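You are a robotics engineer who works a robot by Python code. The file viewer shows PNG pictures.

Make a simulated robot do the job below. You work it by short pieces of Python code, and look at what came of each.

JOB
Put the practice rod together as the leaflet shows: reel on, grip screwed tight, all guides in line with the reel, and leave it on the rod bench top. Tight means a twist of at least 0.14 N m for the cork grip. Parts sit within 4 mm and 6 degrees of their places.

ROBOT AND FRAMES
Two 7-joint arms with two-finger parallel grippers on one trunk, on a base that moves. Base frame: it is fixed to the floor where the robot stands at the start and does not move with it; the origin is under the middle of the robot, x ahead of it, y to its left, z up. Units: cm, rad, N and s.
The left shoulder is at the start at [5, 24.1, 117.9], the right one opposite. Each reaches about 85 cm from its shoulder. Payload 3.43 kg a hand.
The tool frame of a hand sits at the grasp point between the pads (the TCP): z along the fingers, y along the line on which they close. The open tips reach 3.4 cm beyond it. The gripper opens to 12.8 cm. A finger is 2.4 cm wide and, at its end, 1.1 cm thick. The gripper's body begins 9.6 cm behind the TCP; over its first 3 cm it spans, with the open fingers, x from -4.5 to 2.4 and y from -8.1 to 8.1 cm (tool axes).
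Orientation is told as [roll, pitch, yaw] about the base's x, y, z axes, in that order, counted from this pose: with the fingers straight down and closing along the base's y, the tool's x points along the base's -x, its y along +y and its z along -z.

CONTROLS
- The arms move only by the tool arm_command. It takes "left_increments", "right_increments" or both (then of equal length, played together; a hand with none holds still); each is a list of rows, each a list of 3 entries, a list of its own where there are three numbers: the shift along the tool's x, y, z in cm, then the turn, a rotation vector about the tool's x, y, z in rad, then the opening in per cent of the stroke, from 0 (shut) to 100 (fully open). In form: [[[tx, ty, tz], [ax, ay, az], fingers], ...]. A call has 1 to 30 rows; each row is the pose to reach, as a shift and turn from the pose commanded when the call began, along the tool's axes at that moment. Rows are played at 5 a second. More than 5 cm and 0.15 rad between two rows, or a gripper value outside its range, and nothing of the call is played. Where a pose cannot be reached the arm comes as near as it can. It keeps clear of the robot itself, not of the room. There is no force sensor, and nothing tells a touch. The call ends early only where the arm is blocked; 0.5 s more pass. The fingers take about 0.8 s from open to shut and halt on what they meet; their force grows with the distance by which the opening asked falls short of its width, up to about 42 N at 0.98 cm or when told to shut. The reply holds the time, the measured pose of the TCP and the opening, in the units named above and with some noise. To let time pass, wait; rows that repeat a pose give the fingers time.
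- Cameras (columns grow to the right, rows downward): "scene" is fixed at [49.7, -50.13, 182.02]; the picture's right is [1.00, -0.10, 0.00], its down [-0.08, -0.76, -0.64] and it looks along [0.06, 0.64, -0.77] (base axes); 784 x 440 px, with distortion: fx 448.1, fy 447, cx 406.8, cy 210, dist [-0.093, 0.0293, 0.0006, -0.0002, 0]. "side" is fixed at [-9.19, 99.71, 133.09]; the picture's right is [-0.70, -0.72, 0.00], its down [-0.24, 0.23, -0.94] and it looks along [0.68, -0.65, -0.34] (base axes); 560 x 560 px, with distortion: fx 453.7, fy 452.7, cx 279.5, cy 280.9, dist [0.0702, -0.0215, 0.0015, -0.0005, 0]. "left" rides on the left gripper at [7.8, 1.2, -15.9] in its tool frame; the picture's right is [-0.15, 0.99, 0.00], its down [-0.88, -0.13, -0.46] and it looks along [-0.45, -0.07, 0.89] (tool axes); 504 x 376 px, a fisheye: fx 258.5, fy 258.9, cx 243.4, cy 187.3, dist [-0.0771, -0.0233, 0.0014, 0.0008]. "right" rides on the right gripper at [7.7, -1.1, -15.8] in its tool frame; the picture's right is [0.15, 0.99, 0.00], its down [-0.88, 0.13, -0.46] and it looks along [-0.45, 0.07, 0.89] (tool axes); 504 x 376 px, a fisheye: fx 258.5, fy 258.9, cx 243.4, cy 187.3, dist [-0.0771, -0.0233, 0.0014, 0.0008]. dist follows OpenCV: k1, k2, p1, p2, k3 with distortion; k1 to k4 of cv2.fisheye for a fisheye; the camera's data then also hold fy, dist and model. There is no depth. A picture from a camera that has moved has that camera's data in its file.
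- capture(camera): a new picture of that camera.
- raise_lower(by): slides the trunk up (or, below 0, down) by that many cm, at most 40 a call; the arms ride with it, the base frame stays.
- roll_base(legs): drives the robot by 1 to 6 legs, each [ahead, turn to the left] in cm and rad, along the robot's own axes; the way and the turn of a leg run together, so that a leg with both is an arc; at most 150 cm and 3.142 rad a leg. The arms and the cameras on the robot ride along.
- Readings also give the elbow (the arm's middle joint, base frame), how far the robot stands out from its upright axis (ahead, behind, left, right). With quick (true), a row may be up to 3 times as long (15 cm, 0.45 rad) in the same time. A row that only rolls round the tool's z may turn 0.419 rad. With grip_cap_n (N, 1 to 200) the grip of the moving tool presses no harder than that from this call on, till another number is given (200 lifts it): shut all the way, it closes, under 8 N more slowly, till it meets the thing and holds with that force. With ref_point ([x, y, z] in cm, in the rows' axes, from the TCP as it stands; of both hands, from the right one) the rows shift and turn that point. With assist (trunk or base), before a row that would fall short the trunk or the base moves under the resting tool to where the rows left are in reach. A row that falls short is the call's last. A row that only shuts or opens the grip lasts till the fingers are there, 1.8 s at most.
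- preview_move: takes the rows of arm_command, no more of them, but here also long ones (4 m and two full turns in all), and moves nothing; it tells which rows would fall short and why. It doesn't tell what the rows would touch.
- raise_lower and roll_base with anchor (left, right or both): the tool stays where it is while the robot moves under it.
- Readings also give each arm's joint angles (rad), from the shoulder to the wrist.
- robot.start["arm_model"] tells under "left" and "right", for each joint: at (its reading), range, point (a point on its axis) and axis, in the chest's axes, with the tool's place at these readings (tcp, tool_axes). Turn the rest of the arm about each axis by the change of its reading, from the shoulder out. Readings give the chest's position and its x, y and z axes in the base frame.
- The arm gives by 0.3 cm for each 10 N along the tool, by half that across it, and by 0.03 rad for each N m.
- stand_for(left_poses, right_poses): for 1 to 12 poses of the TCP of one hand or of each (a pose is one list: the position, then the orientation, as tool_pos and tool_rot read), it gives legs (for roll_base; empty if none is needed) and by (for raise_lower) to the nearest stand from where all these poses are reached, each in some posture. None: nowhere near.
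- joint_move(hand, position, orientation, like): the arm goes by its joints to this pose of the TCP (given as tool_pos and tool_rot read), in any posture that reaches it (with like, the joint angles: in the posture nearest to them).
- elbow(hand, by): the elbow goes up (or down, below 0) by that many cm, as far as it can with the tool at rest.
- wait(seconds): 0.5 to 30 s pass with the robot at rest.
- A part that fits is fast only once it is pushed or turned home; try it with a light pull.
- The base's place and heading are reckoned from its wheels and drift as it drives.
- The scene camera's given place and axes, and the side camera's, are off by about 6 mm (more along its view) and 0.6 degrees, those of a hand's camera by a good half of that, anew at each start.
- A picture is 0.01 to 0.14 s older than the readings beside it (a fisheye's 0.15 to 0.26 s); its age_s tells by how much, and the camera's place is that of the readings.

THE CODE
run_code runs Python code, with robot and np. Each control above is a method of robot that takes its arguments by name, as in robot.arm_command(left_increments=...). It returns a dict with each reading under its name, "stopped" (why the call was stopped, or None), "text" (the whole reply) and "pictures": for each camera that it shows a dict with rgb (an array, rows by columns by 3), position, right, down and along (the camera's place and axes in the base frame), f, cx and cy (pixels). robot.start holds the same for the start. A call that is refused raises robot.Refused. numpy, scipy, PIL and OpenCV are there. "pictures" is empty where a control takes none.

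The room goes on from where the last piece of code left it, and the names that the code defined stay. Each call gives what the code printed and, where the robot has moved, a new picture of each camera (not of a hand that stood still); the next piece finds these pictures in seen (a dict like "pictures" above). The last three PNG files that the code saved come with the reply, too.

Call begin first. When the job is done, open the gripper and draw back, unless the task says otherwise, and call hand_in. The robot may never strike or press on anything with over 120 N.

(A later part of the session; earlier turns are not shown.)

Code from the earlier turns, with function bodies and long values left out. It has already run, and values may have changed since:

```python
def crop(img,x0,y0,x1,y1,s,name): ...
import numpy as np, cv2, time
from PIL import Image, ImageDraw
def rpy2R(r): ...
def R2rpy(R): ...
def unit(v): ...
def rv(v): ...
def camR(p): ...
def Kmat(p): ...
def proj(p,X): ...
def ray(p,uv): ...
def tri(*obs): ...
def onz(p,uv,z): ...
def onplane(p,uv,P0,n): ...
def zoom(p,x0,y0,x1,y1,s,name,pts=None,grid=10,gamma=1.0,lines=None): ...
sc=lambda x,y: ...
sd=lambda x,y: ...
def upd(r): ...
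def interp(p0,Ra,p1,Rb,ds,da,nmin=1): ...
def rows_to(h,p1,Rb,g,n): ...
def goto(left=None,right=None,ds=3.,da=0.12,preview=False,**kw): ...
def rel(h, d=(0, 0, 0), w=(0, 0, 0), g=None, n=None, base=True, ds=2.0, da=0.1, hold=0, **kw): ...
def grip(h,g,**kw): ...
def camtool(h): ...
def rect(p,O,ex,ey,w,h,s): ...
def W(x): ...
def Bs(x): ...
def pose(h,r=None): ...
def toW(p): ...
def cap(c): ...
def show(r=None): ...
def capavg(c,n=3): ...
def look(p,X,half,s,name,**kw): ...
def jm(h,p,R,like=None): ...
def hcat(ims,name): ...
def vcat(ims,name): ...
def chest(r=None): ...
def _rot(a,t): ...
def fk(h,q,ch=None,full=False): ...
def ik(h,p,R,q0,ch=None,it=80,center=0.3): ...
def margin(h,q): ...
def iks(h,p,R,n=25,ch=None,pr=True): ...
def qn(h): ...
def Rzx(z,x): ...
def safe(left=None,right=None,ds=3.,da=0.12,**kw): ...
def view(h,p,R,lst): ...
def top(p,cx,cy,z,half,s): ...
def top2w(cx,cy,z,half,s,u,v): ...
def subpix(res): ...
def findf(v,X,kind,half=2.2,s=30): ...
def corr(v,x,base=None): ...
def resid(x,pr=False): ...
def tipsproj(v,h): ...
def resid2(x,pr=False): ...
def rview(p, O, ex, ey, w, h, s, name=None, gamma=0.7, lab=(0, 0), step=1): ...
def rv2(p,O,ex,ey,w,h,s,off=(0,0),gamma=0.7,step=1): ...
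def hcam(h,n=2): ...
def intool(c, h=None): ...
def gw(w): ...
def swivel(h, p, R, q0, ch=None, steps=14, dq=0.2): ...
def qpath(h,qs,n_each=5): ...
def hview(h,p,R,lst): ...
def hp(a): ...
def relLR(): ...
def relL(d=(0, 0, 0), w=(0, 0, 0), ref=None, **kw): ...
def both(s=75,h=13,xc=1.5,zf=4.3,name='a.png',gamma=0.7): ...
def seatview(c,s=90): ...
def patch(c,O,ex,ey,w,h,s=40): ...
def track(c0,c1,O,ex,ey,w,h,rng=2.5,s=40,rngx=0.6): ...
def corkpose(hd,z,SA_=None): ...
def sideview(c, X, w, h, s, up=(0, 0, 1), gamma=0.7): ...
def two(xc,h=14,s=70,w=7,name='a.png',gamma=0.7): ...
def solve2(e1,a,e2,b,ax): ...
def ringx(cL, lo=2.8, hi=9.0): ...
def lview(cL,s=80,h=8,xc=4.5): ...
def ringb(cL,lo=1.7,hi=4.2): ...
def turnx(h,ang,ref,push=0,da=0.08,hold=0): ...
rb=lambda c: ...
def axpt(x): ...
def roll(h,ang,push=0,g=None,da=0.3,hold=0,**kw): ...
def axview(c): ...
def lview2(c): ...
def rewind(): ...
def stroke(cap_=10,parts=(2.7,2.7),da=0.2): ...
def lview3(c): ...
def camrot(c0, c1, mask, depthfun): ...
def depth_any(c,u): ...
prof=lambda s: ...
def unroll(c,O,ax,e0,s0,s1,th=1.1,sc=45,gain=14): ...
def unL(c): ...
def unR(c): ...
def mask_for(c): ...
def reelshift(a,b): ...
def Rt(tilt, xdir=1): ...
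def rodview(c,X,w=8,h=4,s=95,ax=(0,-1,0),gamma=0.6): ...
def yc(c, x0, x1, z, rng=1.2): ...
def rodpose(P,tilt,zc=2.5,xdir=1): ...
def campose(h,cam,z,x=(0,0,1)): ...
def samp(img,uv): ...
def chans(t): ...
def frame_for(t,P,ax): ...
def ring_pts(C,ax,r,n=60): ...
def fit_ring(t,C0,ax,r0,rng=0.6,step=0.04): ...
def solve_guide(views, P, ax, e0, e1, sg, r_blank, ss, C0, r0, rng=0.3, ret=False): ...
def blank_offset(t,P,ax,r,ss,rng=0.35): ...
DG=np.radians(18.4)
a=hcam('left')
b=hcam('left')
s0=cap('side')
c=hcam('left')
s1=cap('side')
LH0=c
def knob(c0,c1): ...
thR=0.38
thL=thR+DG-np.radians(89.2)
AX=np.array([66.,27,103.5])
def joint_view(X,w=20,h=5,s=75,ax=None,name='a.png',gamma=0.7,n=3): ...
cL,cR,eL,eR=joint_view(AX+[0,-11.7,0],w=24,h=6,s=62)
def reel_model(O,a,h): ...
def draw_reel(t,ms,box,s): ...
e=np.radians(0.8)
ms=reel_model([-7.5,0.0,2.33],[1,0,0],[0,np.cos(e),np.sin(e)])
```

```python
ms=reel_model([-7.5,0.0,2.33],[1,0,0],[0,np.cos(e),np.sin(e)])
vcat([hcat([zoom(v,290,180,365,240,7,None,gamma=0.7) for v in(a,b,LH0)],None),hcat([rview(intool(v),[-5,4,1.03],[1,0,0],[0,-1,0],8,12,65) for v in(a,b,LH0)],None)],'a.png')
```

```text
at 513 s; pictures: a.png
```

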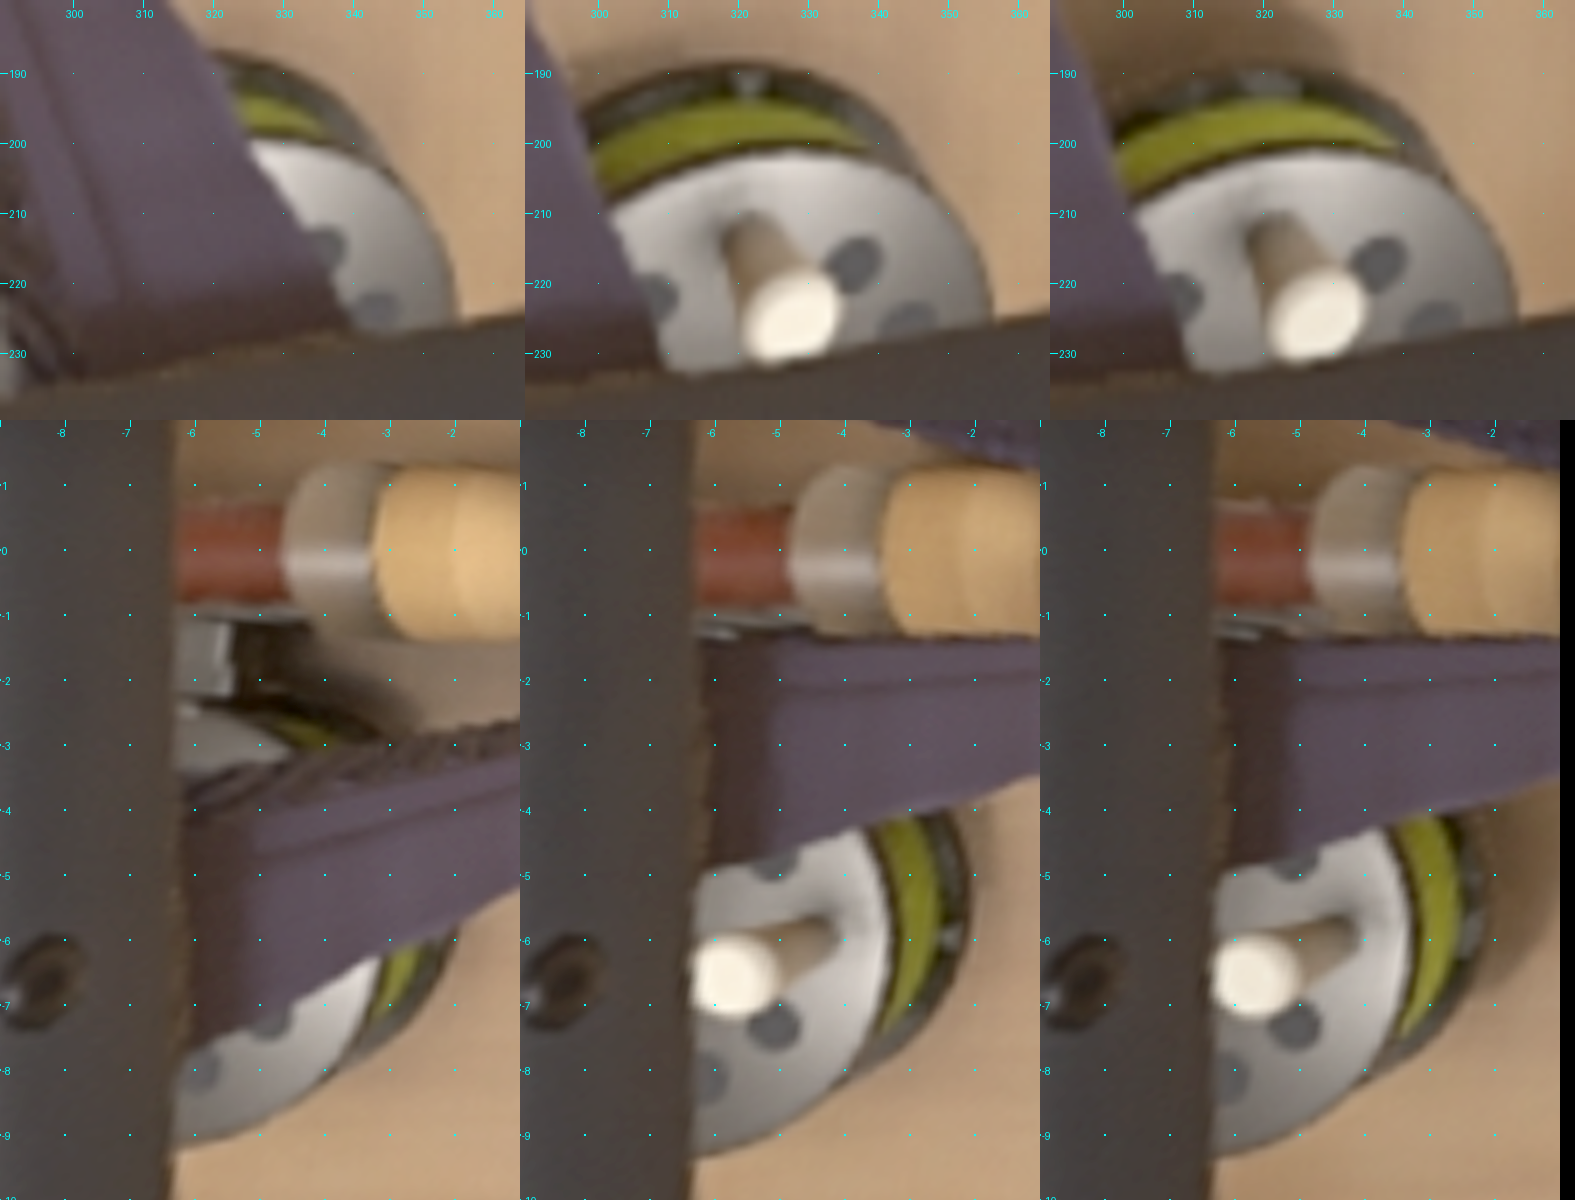

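```python
import inspect
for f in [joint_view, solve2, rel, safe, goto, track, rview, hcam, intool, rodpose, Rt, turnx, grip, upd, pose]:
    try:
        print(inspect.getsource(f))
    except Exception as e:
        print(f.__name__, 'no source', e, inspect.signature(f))
upd(robot.wait(seconds=0.5))
show()
```

```text
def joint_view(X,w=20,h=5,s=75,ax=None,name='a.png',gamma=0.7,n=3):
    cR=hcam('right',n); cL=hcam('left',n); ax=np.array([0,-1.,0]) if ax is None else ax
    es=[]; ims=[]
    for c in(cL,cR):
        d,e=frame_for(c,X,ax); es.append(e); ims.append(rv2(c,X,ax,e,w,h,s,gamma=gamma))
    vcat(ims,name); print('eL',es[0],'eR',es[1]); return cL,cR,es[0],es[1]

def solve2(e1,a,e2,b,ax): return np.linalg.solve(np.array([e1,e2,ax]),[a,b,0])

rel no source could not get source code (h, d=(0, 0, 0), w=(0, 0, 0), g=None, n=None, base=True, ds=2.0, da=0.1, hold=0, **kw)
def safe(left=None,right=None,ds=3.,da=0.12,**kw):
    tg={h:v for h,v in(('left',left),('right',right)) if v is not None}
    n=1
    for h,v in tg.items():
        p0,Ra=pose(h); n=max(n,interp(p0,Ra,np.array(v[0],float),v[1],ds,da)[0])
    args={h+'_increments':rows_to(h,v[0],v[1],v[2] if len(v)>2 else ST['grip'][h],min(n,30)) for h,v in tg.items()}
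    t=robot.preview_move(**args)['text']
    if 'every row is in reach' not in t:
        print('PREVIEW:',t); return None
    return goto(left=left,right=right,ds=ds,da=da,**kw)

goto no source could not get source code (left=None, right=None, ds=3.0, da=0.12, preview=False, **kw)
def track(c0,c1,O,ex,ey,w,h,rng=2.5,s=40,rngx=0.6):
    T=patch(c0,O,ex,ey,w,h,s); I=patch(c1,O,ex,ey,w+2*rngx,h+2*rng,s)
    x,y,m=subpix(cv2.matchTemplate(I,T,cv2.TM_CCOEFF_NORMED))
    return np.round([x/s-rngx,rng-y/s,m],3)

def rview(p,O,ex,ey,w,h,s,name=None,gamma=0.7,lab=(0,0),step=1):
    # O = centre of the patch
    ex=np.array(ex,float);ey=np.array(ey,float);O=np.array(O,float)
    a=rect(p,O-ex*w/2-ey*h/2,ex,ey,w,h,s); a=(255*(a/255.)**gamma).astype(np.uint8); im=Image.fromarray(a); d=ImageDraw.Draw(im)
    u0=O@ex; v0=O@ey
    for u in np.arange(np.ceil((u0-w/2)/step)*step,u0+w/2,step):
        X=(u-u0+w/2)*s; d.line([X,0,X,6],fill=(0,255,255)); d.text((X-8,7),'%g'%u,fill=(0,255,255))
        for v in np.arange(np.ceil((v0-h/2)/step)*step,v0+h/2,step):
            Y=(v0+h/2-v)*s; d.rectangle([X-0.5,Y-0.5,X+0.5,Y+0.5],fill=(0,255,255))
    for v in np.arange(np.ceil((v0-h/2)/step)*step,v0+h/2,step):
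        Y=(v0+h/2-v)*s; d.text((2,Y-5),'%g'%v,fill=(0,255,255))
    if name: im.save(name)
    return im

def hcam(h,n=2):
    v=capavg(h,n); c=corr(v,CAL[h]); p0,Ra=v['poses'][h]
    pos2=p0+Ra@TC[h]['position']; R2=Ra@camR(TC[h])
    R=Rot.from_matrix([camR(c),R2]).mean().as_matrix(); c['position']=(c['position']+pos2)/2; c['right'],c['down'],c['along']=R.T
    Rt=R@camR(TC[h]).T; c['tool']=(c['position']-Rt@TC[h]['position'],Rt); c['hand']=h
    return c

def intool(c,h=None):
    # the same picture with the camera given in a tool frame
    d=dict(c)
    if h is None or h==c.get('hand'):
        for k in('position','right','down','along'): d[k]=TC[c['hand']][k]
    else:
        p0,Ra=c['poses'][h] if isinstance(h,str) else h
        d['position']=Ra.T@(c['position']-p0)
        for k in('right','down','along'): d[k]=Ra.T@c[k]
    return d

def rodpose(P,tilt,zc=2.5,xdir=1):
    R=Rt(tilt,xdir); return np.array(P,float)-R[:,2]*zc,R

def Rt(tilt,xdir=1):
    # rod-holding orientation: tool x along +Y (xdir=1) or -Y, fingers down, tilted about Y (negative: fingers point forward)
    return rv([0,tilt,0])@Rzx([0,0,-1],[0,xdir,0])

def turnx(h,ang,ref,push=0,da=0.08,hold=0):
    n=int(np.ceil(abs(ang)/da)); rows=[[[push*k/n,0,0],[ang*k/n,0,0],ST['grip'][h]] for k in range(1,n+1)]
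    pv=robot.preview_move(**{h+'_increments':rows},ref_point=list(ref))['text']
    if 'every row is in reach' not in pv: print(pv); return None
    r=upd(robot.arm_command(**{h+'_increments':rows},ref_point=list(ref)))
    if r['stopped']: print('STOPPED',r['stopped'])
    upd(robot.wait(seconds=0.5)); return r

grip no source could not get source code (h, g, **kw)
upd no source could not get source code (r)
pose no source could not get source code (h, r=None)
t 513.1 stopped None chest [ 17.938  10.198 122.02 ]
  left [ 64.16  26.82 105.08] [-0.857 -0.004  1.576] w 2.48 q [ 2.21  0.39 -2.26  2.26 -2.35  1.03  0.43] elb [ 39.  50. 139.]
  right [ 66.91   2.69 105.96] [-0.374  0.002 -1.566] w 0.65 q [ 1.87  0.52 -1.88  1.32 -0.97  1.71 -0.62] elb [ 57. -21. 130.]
at 513 s; pictures: scene, side
```

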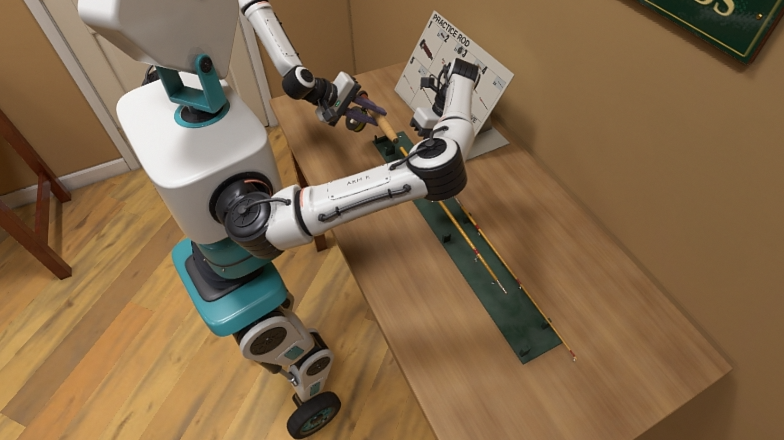

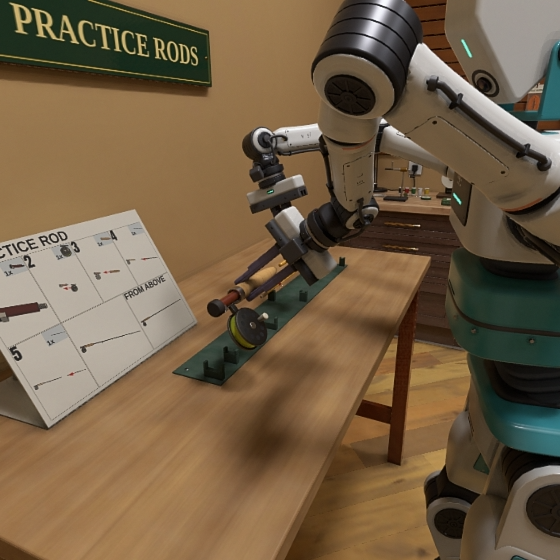

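```python
pL,RL=pose('left'); pR,RR=pose('right')
S=pL+RL@np.array([11.7,0.04,2.33]); E=pR+RR@np.array([9.7,0.02,2.5])
print('socket',S,'end',E,'axisL',RL[:,0],'axisR',RR[:,0])
rel('right',d=np.array([0,2.0,0])+0.14*np.array([0.956,0,-0.293]))
upd(robot.wait(seconds=0.5))
pL,RL=pose('left'); pR,RR=pose('right')
S=pL+RL@np.array([11.7,0.04,2.33]); E=pR+RR@np.array([9.7,0.02,2.5])
print('socket',S,'end',E)
cL,cR,eL,eR=joint_view(S,w=14,h=4,s=100)
Image.fromarray(cR['rgb'].astype(np.uint8)).resize((1008,752),Image.LANCZOS).save('b.png')
Image.fromarray(cL['rgb'].astype(np.uint8)).resize((1008,752),Image.LANCZOS).save('c.png')
```

```text
socket [ 65.949  15.134 103.478] end [ 65.959  12.393 103.645] axisL [ 0.005 -1.    -0.004] axisR [-0.005  1.     0.002]
socket [ 65.949  15.134 103.468] end [ 66.277  14.492 103.705]
eL [0.606 0.    0.795] eR [ 0.95   0.    -0.311]
at 514 s; pictures: scene, right, side, a.png, b.png, c.png
```

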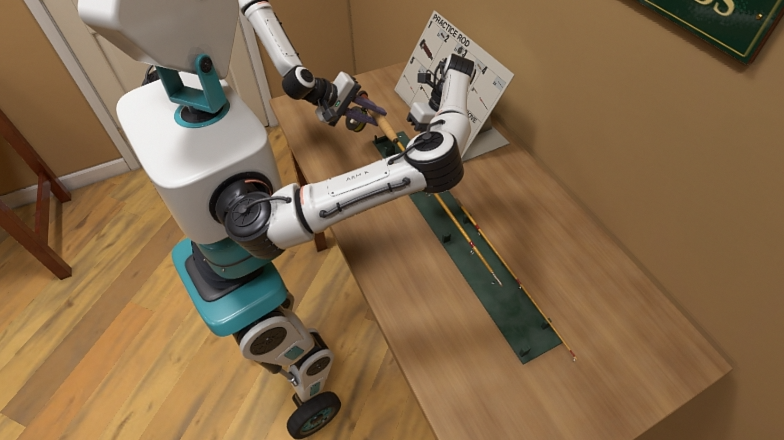

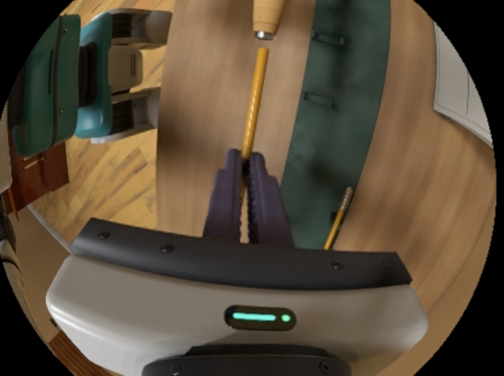

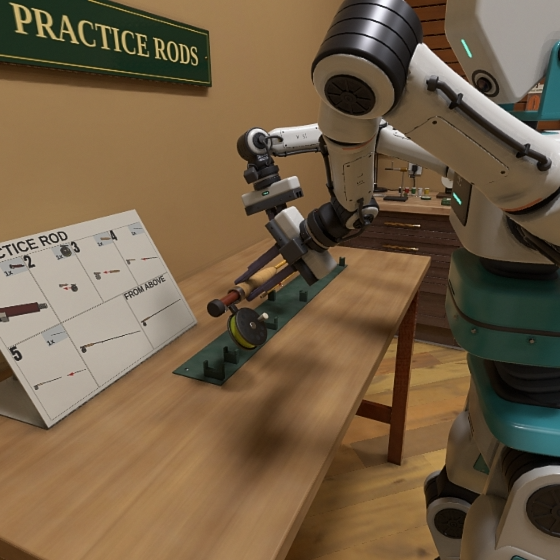

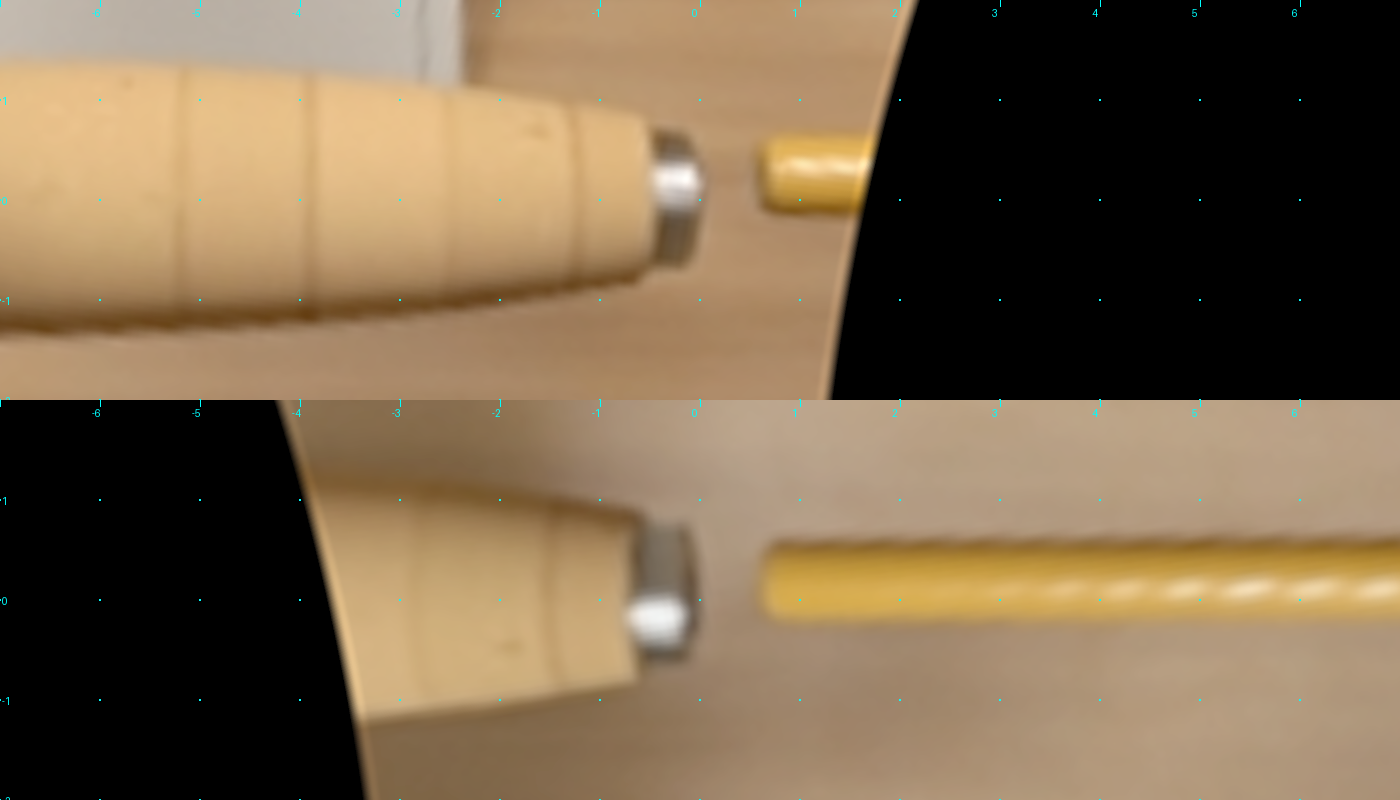

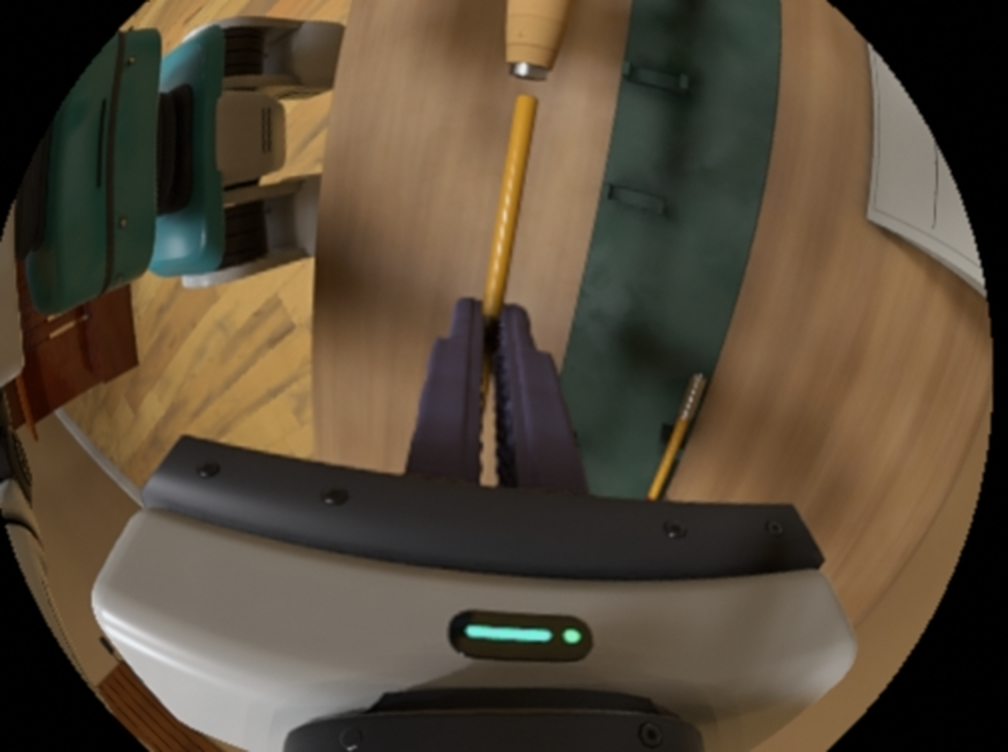

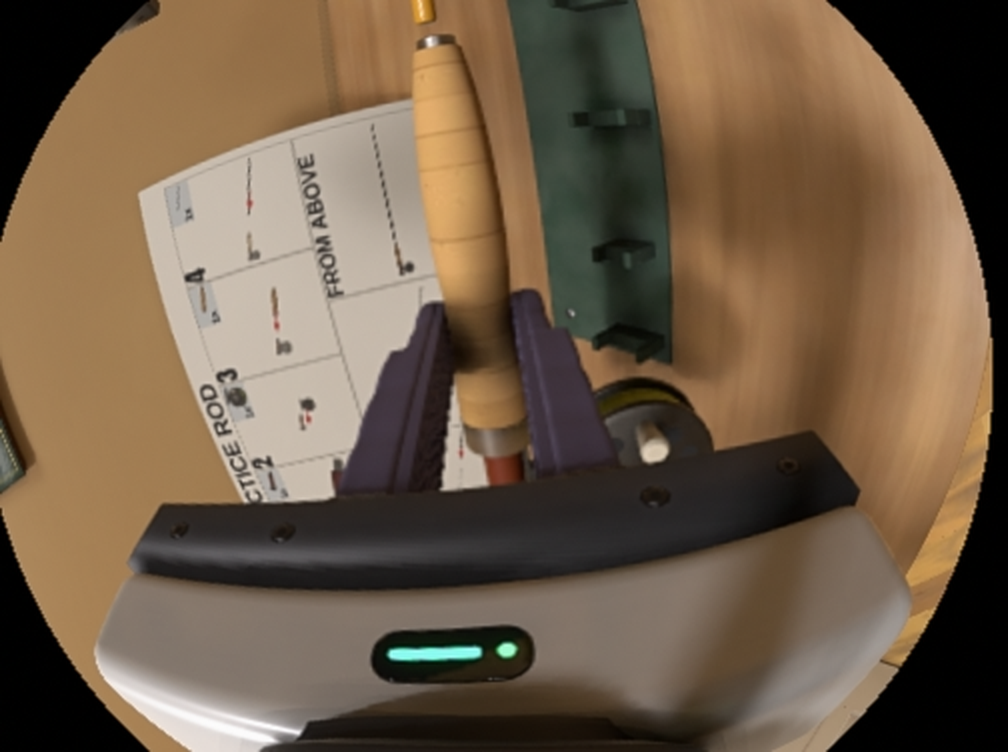

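```python
d=solve2(eL,-0.245,eR,-0.105,[0,1,0]); print(d)
rel('right',d=d+np.array([0,0.25,0]))
upd(robot.wait(seconds=0.5))
pR,RR=pose('right'); print(pR+RR@np.array([9.7,0.02,2.5]))
cL,cR,eL,eR=joint_view(S,w=8,h=3,s=150)
```

```text
[-0.169  0.    -0.179]
[ 66.073  14.765 103.505]
eL [0.606 0.    0.795] eR [ 0.954  0.    -0.301]
at 515 s; pictures: scene, side, a.png
```

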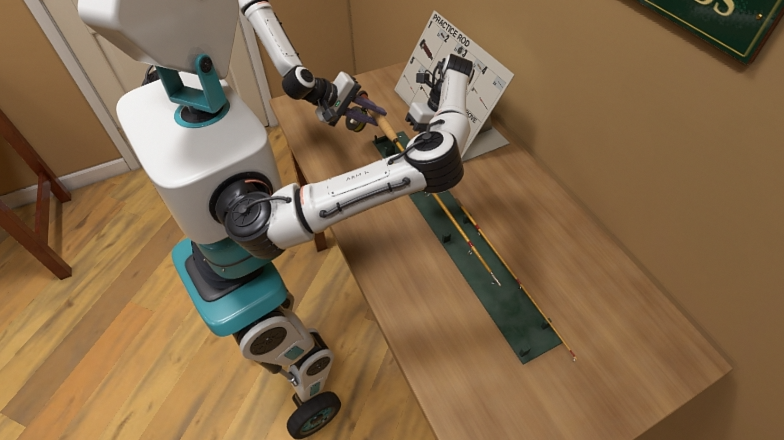

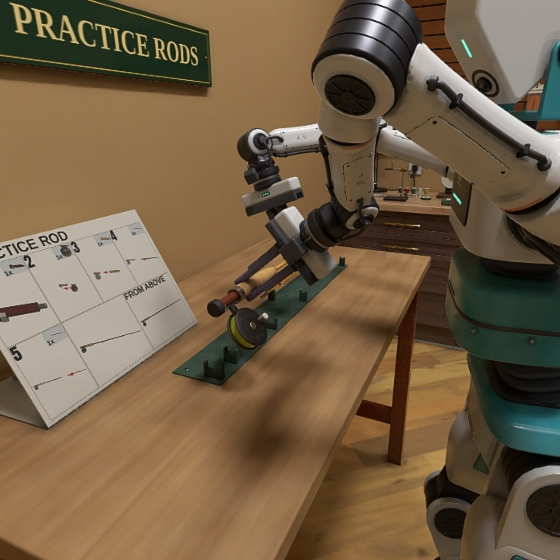

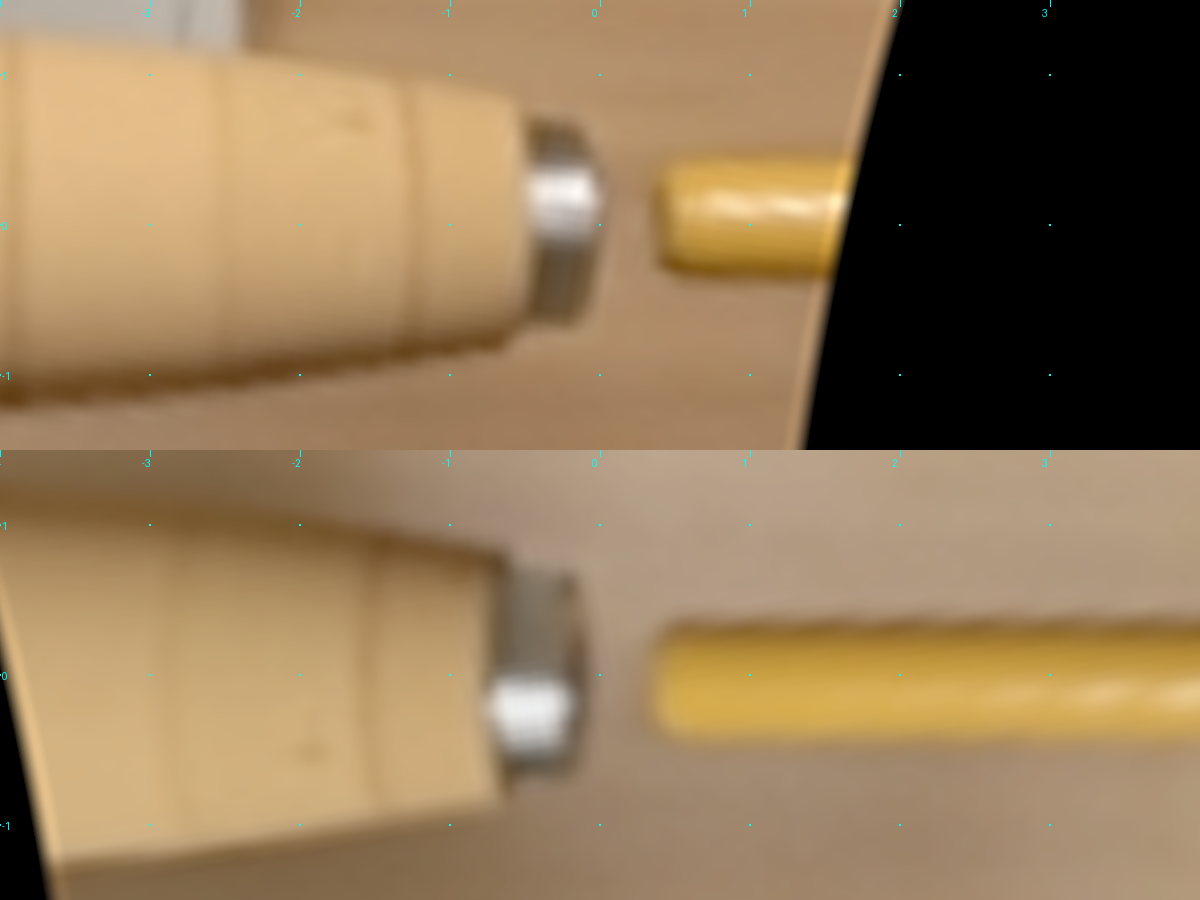

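```python
d=solve2(eL,-0.03,eR,0.05,[0,1,0]); print(d)
rel('right',d=d+np.array([0,0.2,0]))
upd(robot.wait(seconds=0.5))
cL0,cR0,eL,eR=joint_view(S,w=8,h=3,s=150,name='b.png')
print(pose('right')[0],pose('left')[0])
rel('right',d=np.array([0,0.9,0]),ds=0.3)
upd(robot.wait(seconds=0.5))
print(pose('right')[0],pose('left')[0])
cL,cR,eL,eR=joint_view(S,w=8,h=3,s=150)
```

```text
[ 0.033  0.    -0.063]
eL [0.606 0.    0.796] eR [ 0.956  0.    -0.295]
[ 66.795   5.207 105.8  ] [ 64.15   26.823 105.07 ]
[ 66.93    6.046 105.69 ] [ 64.163  26.828 105.06 ]
eL [0.605 0.    0.796] eR [ 0.954  0.    -0.301]
at 518 s; pictures: scene, right, side, b.png, a.png
```

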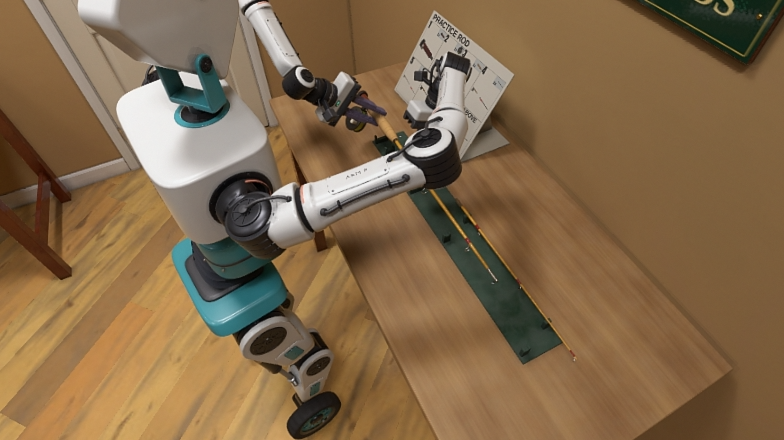

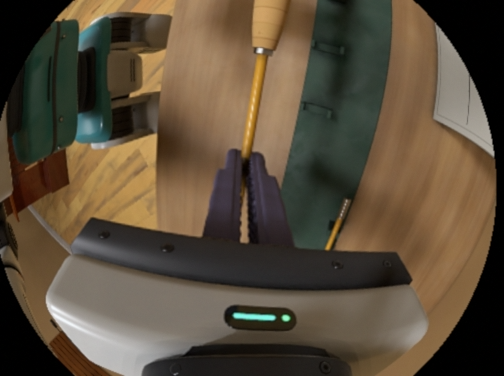

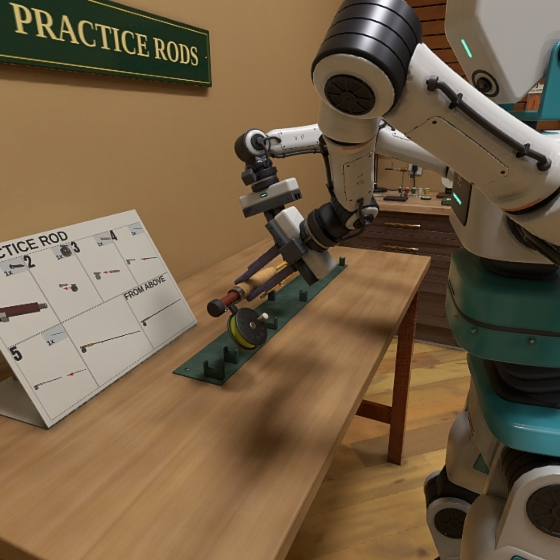

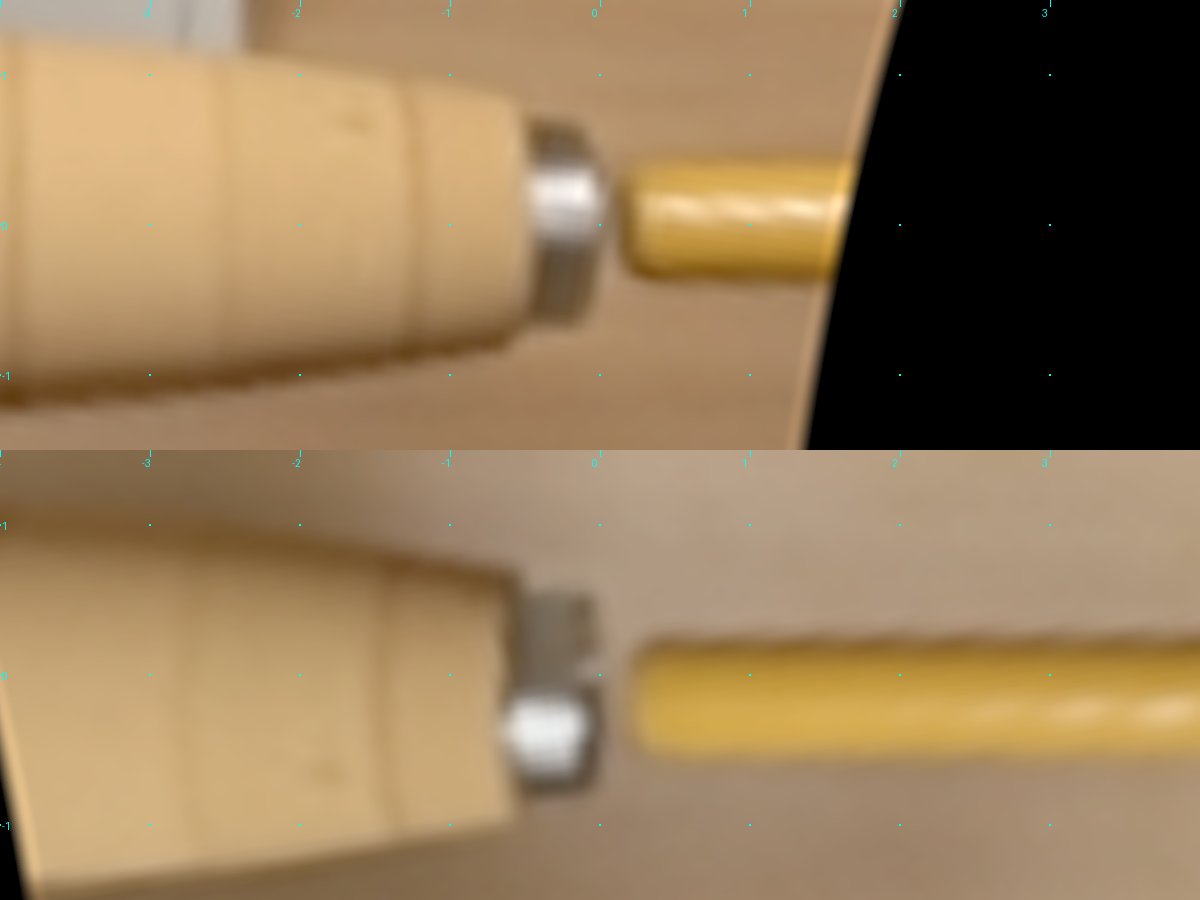

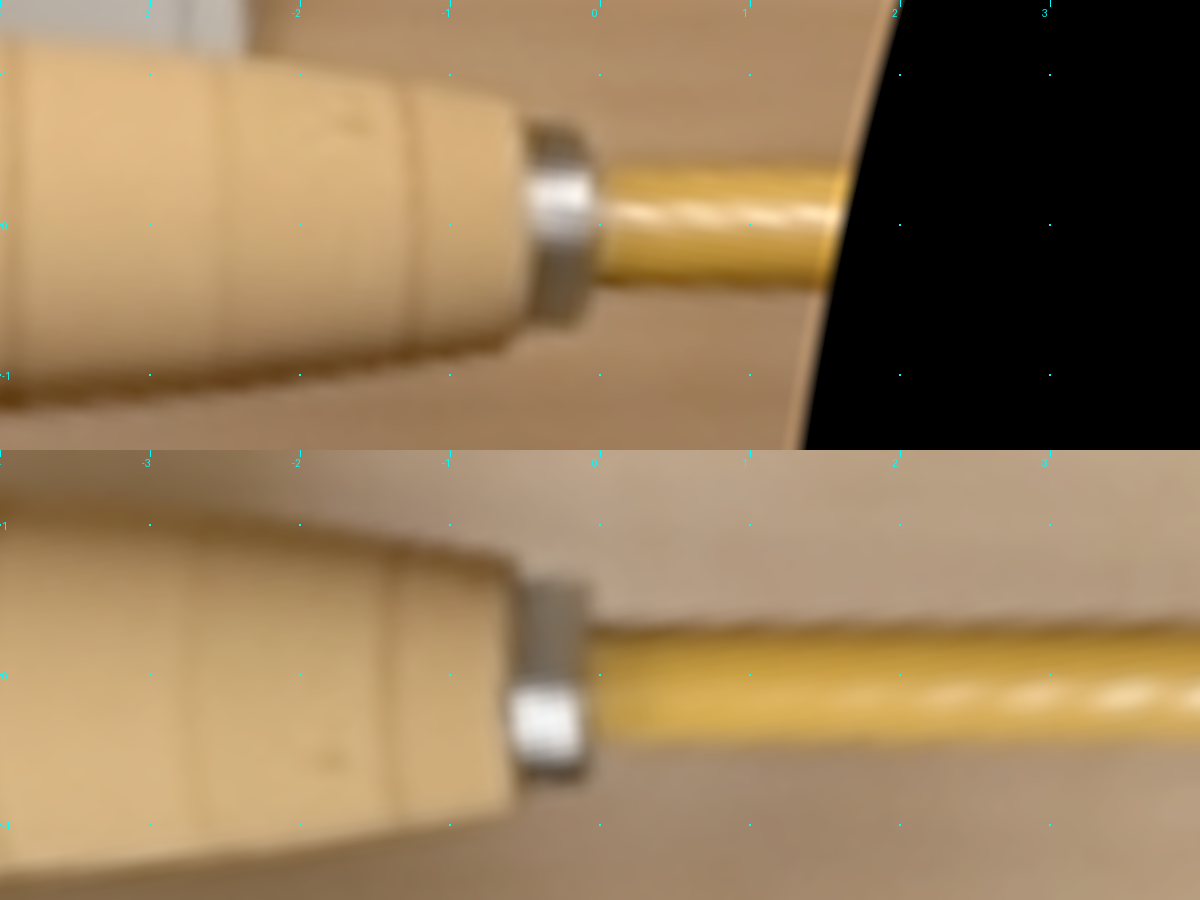

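```python
def sock_x(c0,c1,x0):
    # shift of the cork nose along the right tool's x between two right pictures
    return track(intool(c0),intool(c1),np.array([x0,0,2.5]),np.array([0,1.,0]),np.array([1.,0,0]),1.8,2.4,rng=1.5)
c0=hcam('right',3)
rview(intool(c0),[8,0,2.5],[1,0,0],[0,1,0],10,3,100,'b.png')
xs=9.0+0.7; tot=0; log=[]
cprev=c0
for i in range(8):
    rel('right',d=np.array([0,0.5,0]),ds=0.25)
    upd(robot.wait(seconds=0.5))
    c1=hcam('right',2); t=sock_x(cprev,c1,xs); xs+=t[1]; tot+=0.5; cprev=c1
    print(i,'cmd',tot,'track',t,'xs',round(xs,2),pose('right')[0],pose('left')[0])
    if abs(t[1])<0.33: break
cL,cR,eL,eR=joint_view(S,w=14,h=4,s=100)
```

```text
0 cmd 0.5 track [ 0.001 -0.574  0.995] xs 9.13 [ 66.952   6.595 105.7  ] [ 64.15   26.823 105.06 ]
1 cmd 1.0 track [ 0.013 -0.533  0.989] xs 8.59 [ 66.859   7.233 105.78 ] [ 64.153  26.832 105.04 ]
2 cmd 1.5 track [-0.011 -0.416  0.99 ] xs 8.18 [ 66.992   7.546 105.63 ] [ 64.157  26.841 105.04 ]
3 cmd 2.0 track [ 0.022 -0.461  0.989] xs 7.72 [ 66.807   8.006 105.72 ] [ 64.137  26.817 105.08 ]
4 cmd 2.5 track [-0.003 -0.526  0.993] xs 7.19 [ 66.852   8.504 105.82 ] [ 64.153  26.832 105.07 ]
5 cmd 3.0 track [-0.004  0.024  0.996] xs 7.21 [ 66.833   8.812 105.8  ] [ 64.081  27.032 105.06 ]
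eL [0.604 0.    0.797] eR [ 0.955  0.    -0.295]
at 525 s; pictures: scene, right, side, b.png, a.png
```

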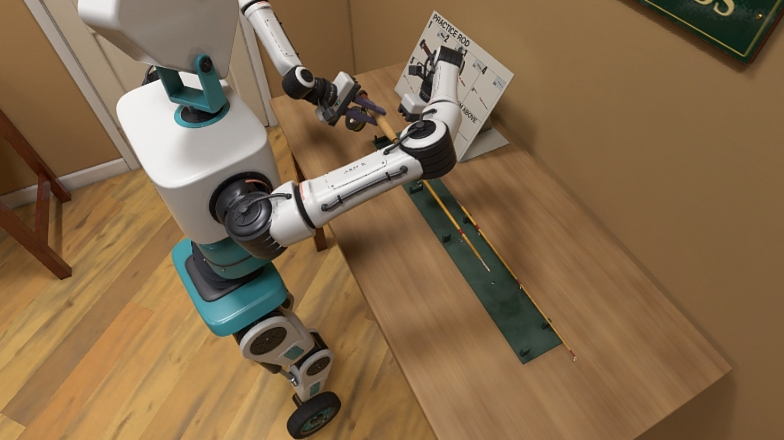

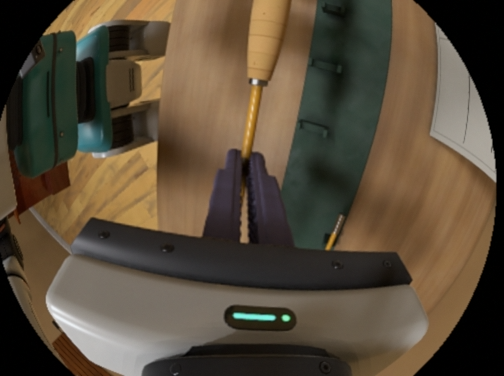

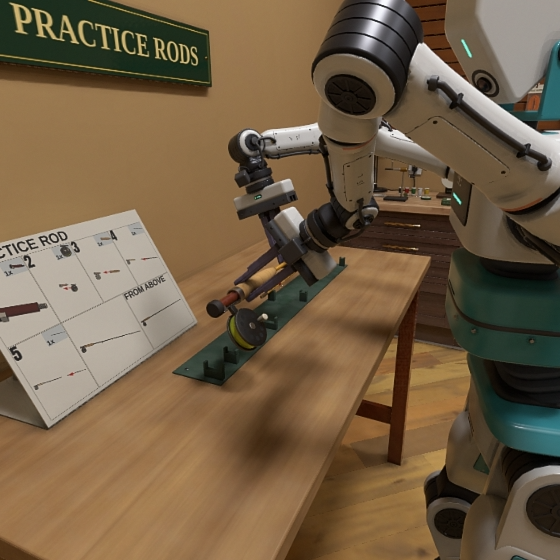

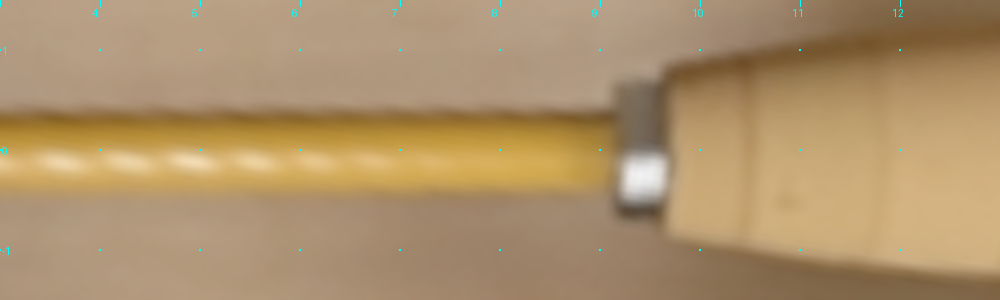

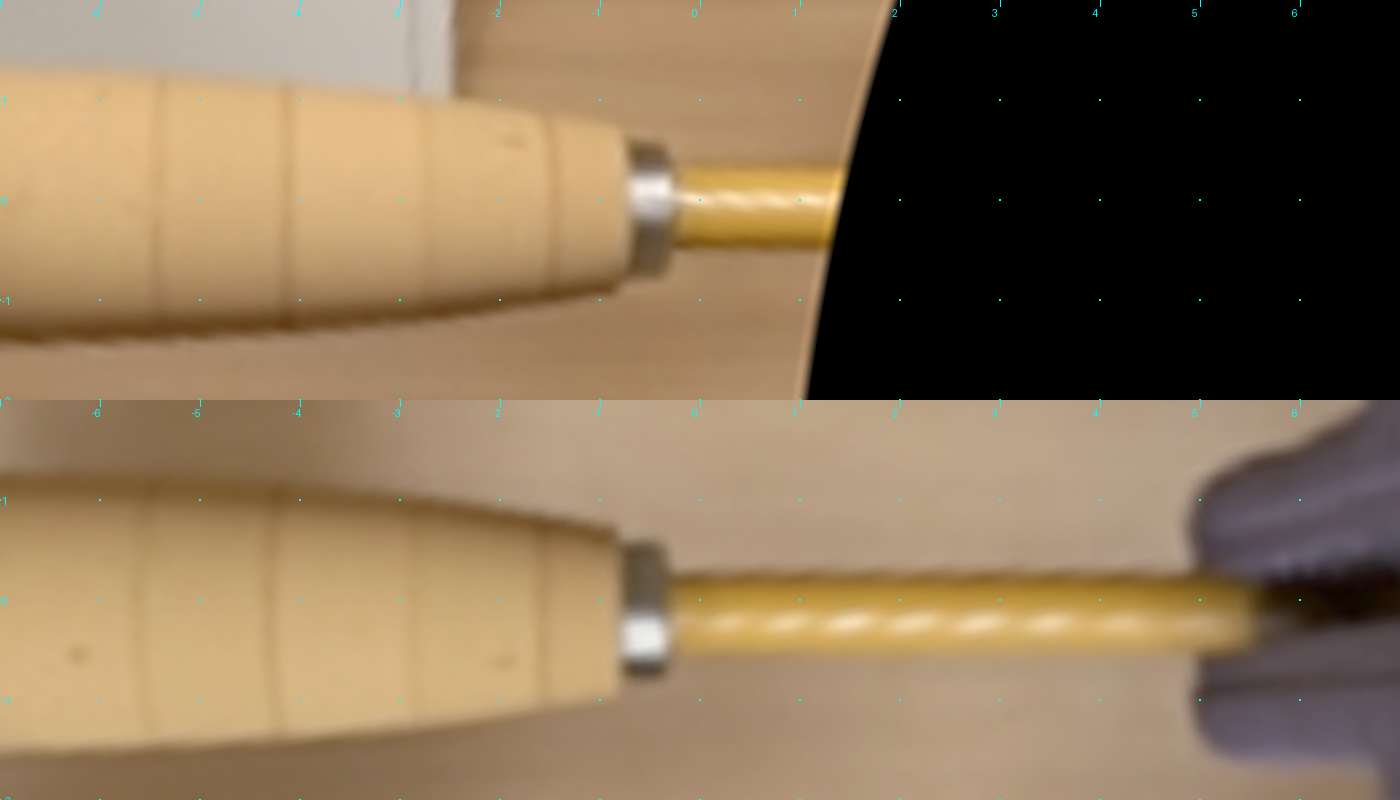

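```python
cH=cprev
def st(tag):
    upd(robot.wait(seconds=0.5)); c1=hcam('right',2); t=sock_x(cH,c1,xs); print(tag,'track',t,pose('right')[0],pose('left')[0]); return c1
rel('right',d=[0,0.25,0],ds=0.15); st('push+0.25')
rel('right',d=[0,-0.75,0],ds=0.25); st('neutral')
rel('right',d=[0,-0.35,0],ds=0.15); st('pull .35')
rel('right',d=[0,0.35,0],ds=0.15); st('neutral')
cL,cR,eL,eR=joint_view(S,w=14,h=4,s=100)
```

```text
push+0.25 track [-0.002 -0.     0.999] [ 66.89    8.929 105.82 ] [ 64.244  27.118 105.09 ]
neutral track [0.    0.004 0.999] [ 66.883   8.502 105.88 ] [ 64.217  26.775 105.08 ]
pull .35 track [0.003 0.004 0.999] [ 66.788   8.368 105.75 ] [ 64.206  26.693 105.1  ]
neutral track [0.001 0.004 0.999] [ 66.924   8.497 105.73 ] [ 64.253  26.868 105.09 ]
eL [0.606 0.    0.796] eR [ 0.954  0.    -0.301]
at 530 s; pictures: scene, side, a.png
```

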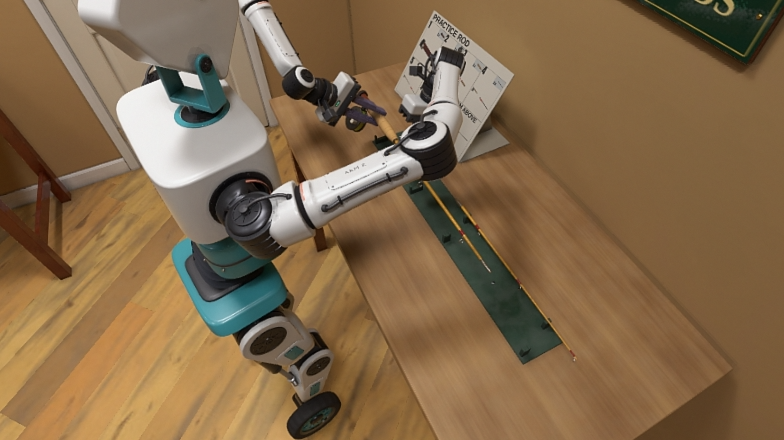

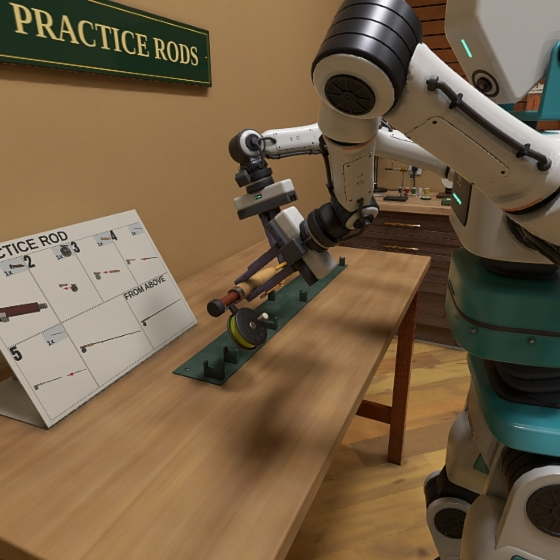

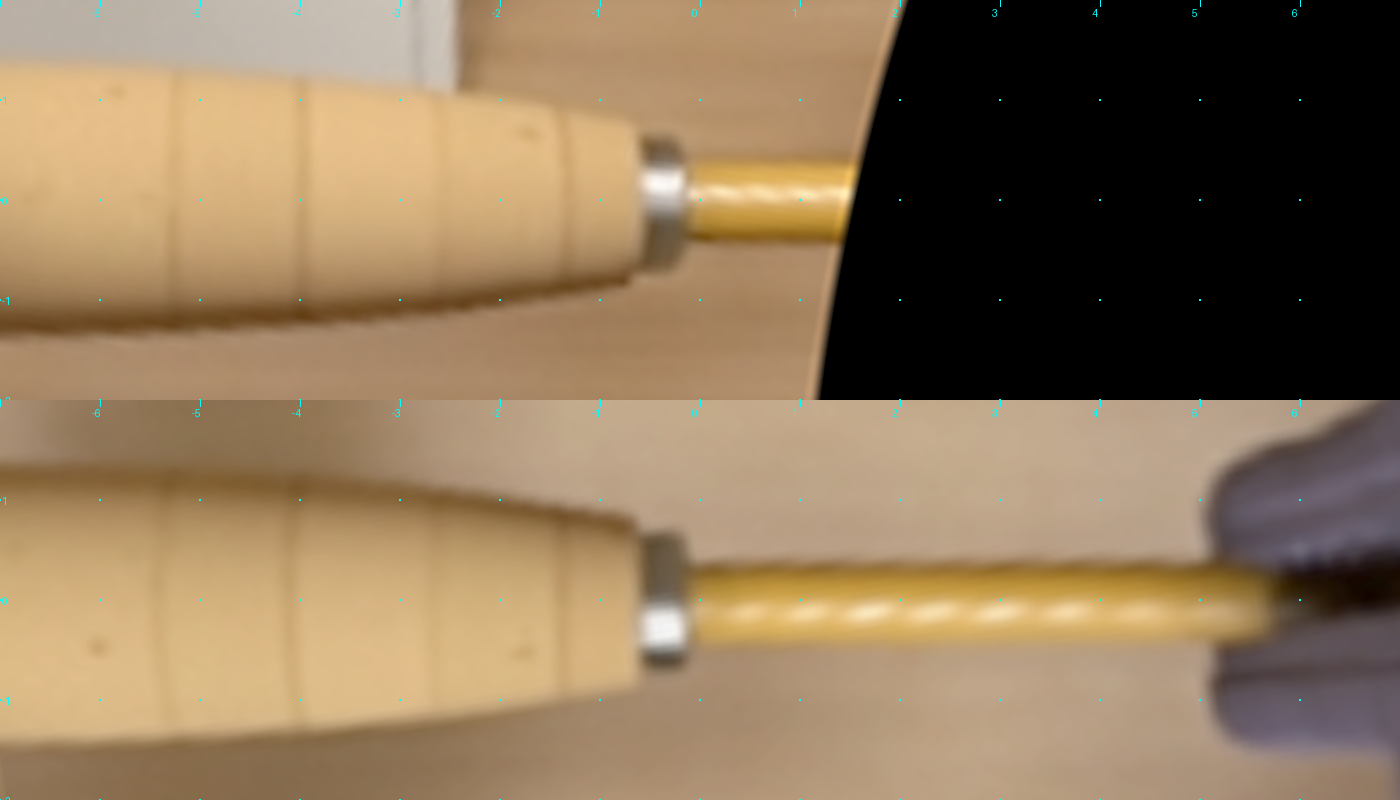

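```python
cLa=hcam('left',3)
grip('right',gw(3.5))
upd(robot.wait(seconds=0.5))
cRb=hcam('right',3); cLb=hcam('left',3)
rel('right',d=[0,0,-9],base=False,ds=2)
upd(robot.wait(seconds=0.5)); show()
cLc=hcam('left',3)
d=np.abs(cLa['rgb'].astype(float)-cLc['rgb'].astype(float)).mean(2)
hcat([Image.fromarray(cLa['rgb'].astype(np.uint8)),Image.fromarray(cLc['rgb'].astype(np.uint8)),Image.fromarray(np.clip(d*4,0,255).astype(np.uint8)).convert('RGB')],'a.png')
```

```text
right width 3.55
t 533.9 stopped None chest [ 17.938  10.198 122.03 ]
  left [ 64.25  26.84 105.1 ] [-0.858 -0.006  1.574] w 2.48 q [ 2.21  0.39 -2.26  2.26 -2.35  1.03  0.43] elb [ 39.  50. 139.]
  right [ 70.17   8.53 114.29] [-0.374  0.    -1.566] w 3.55 q [ 1.93  0.22 -1.83  0.86 -0.91  1.92 -0.7 ] elb [ 57. -12. 133.]
at 534 s; pictures: scene, right, side, a.png
```

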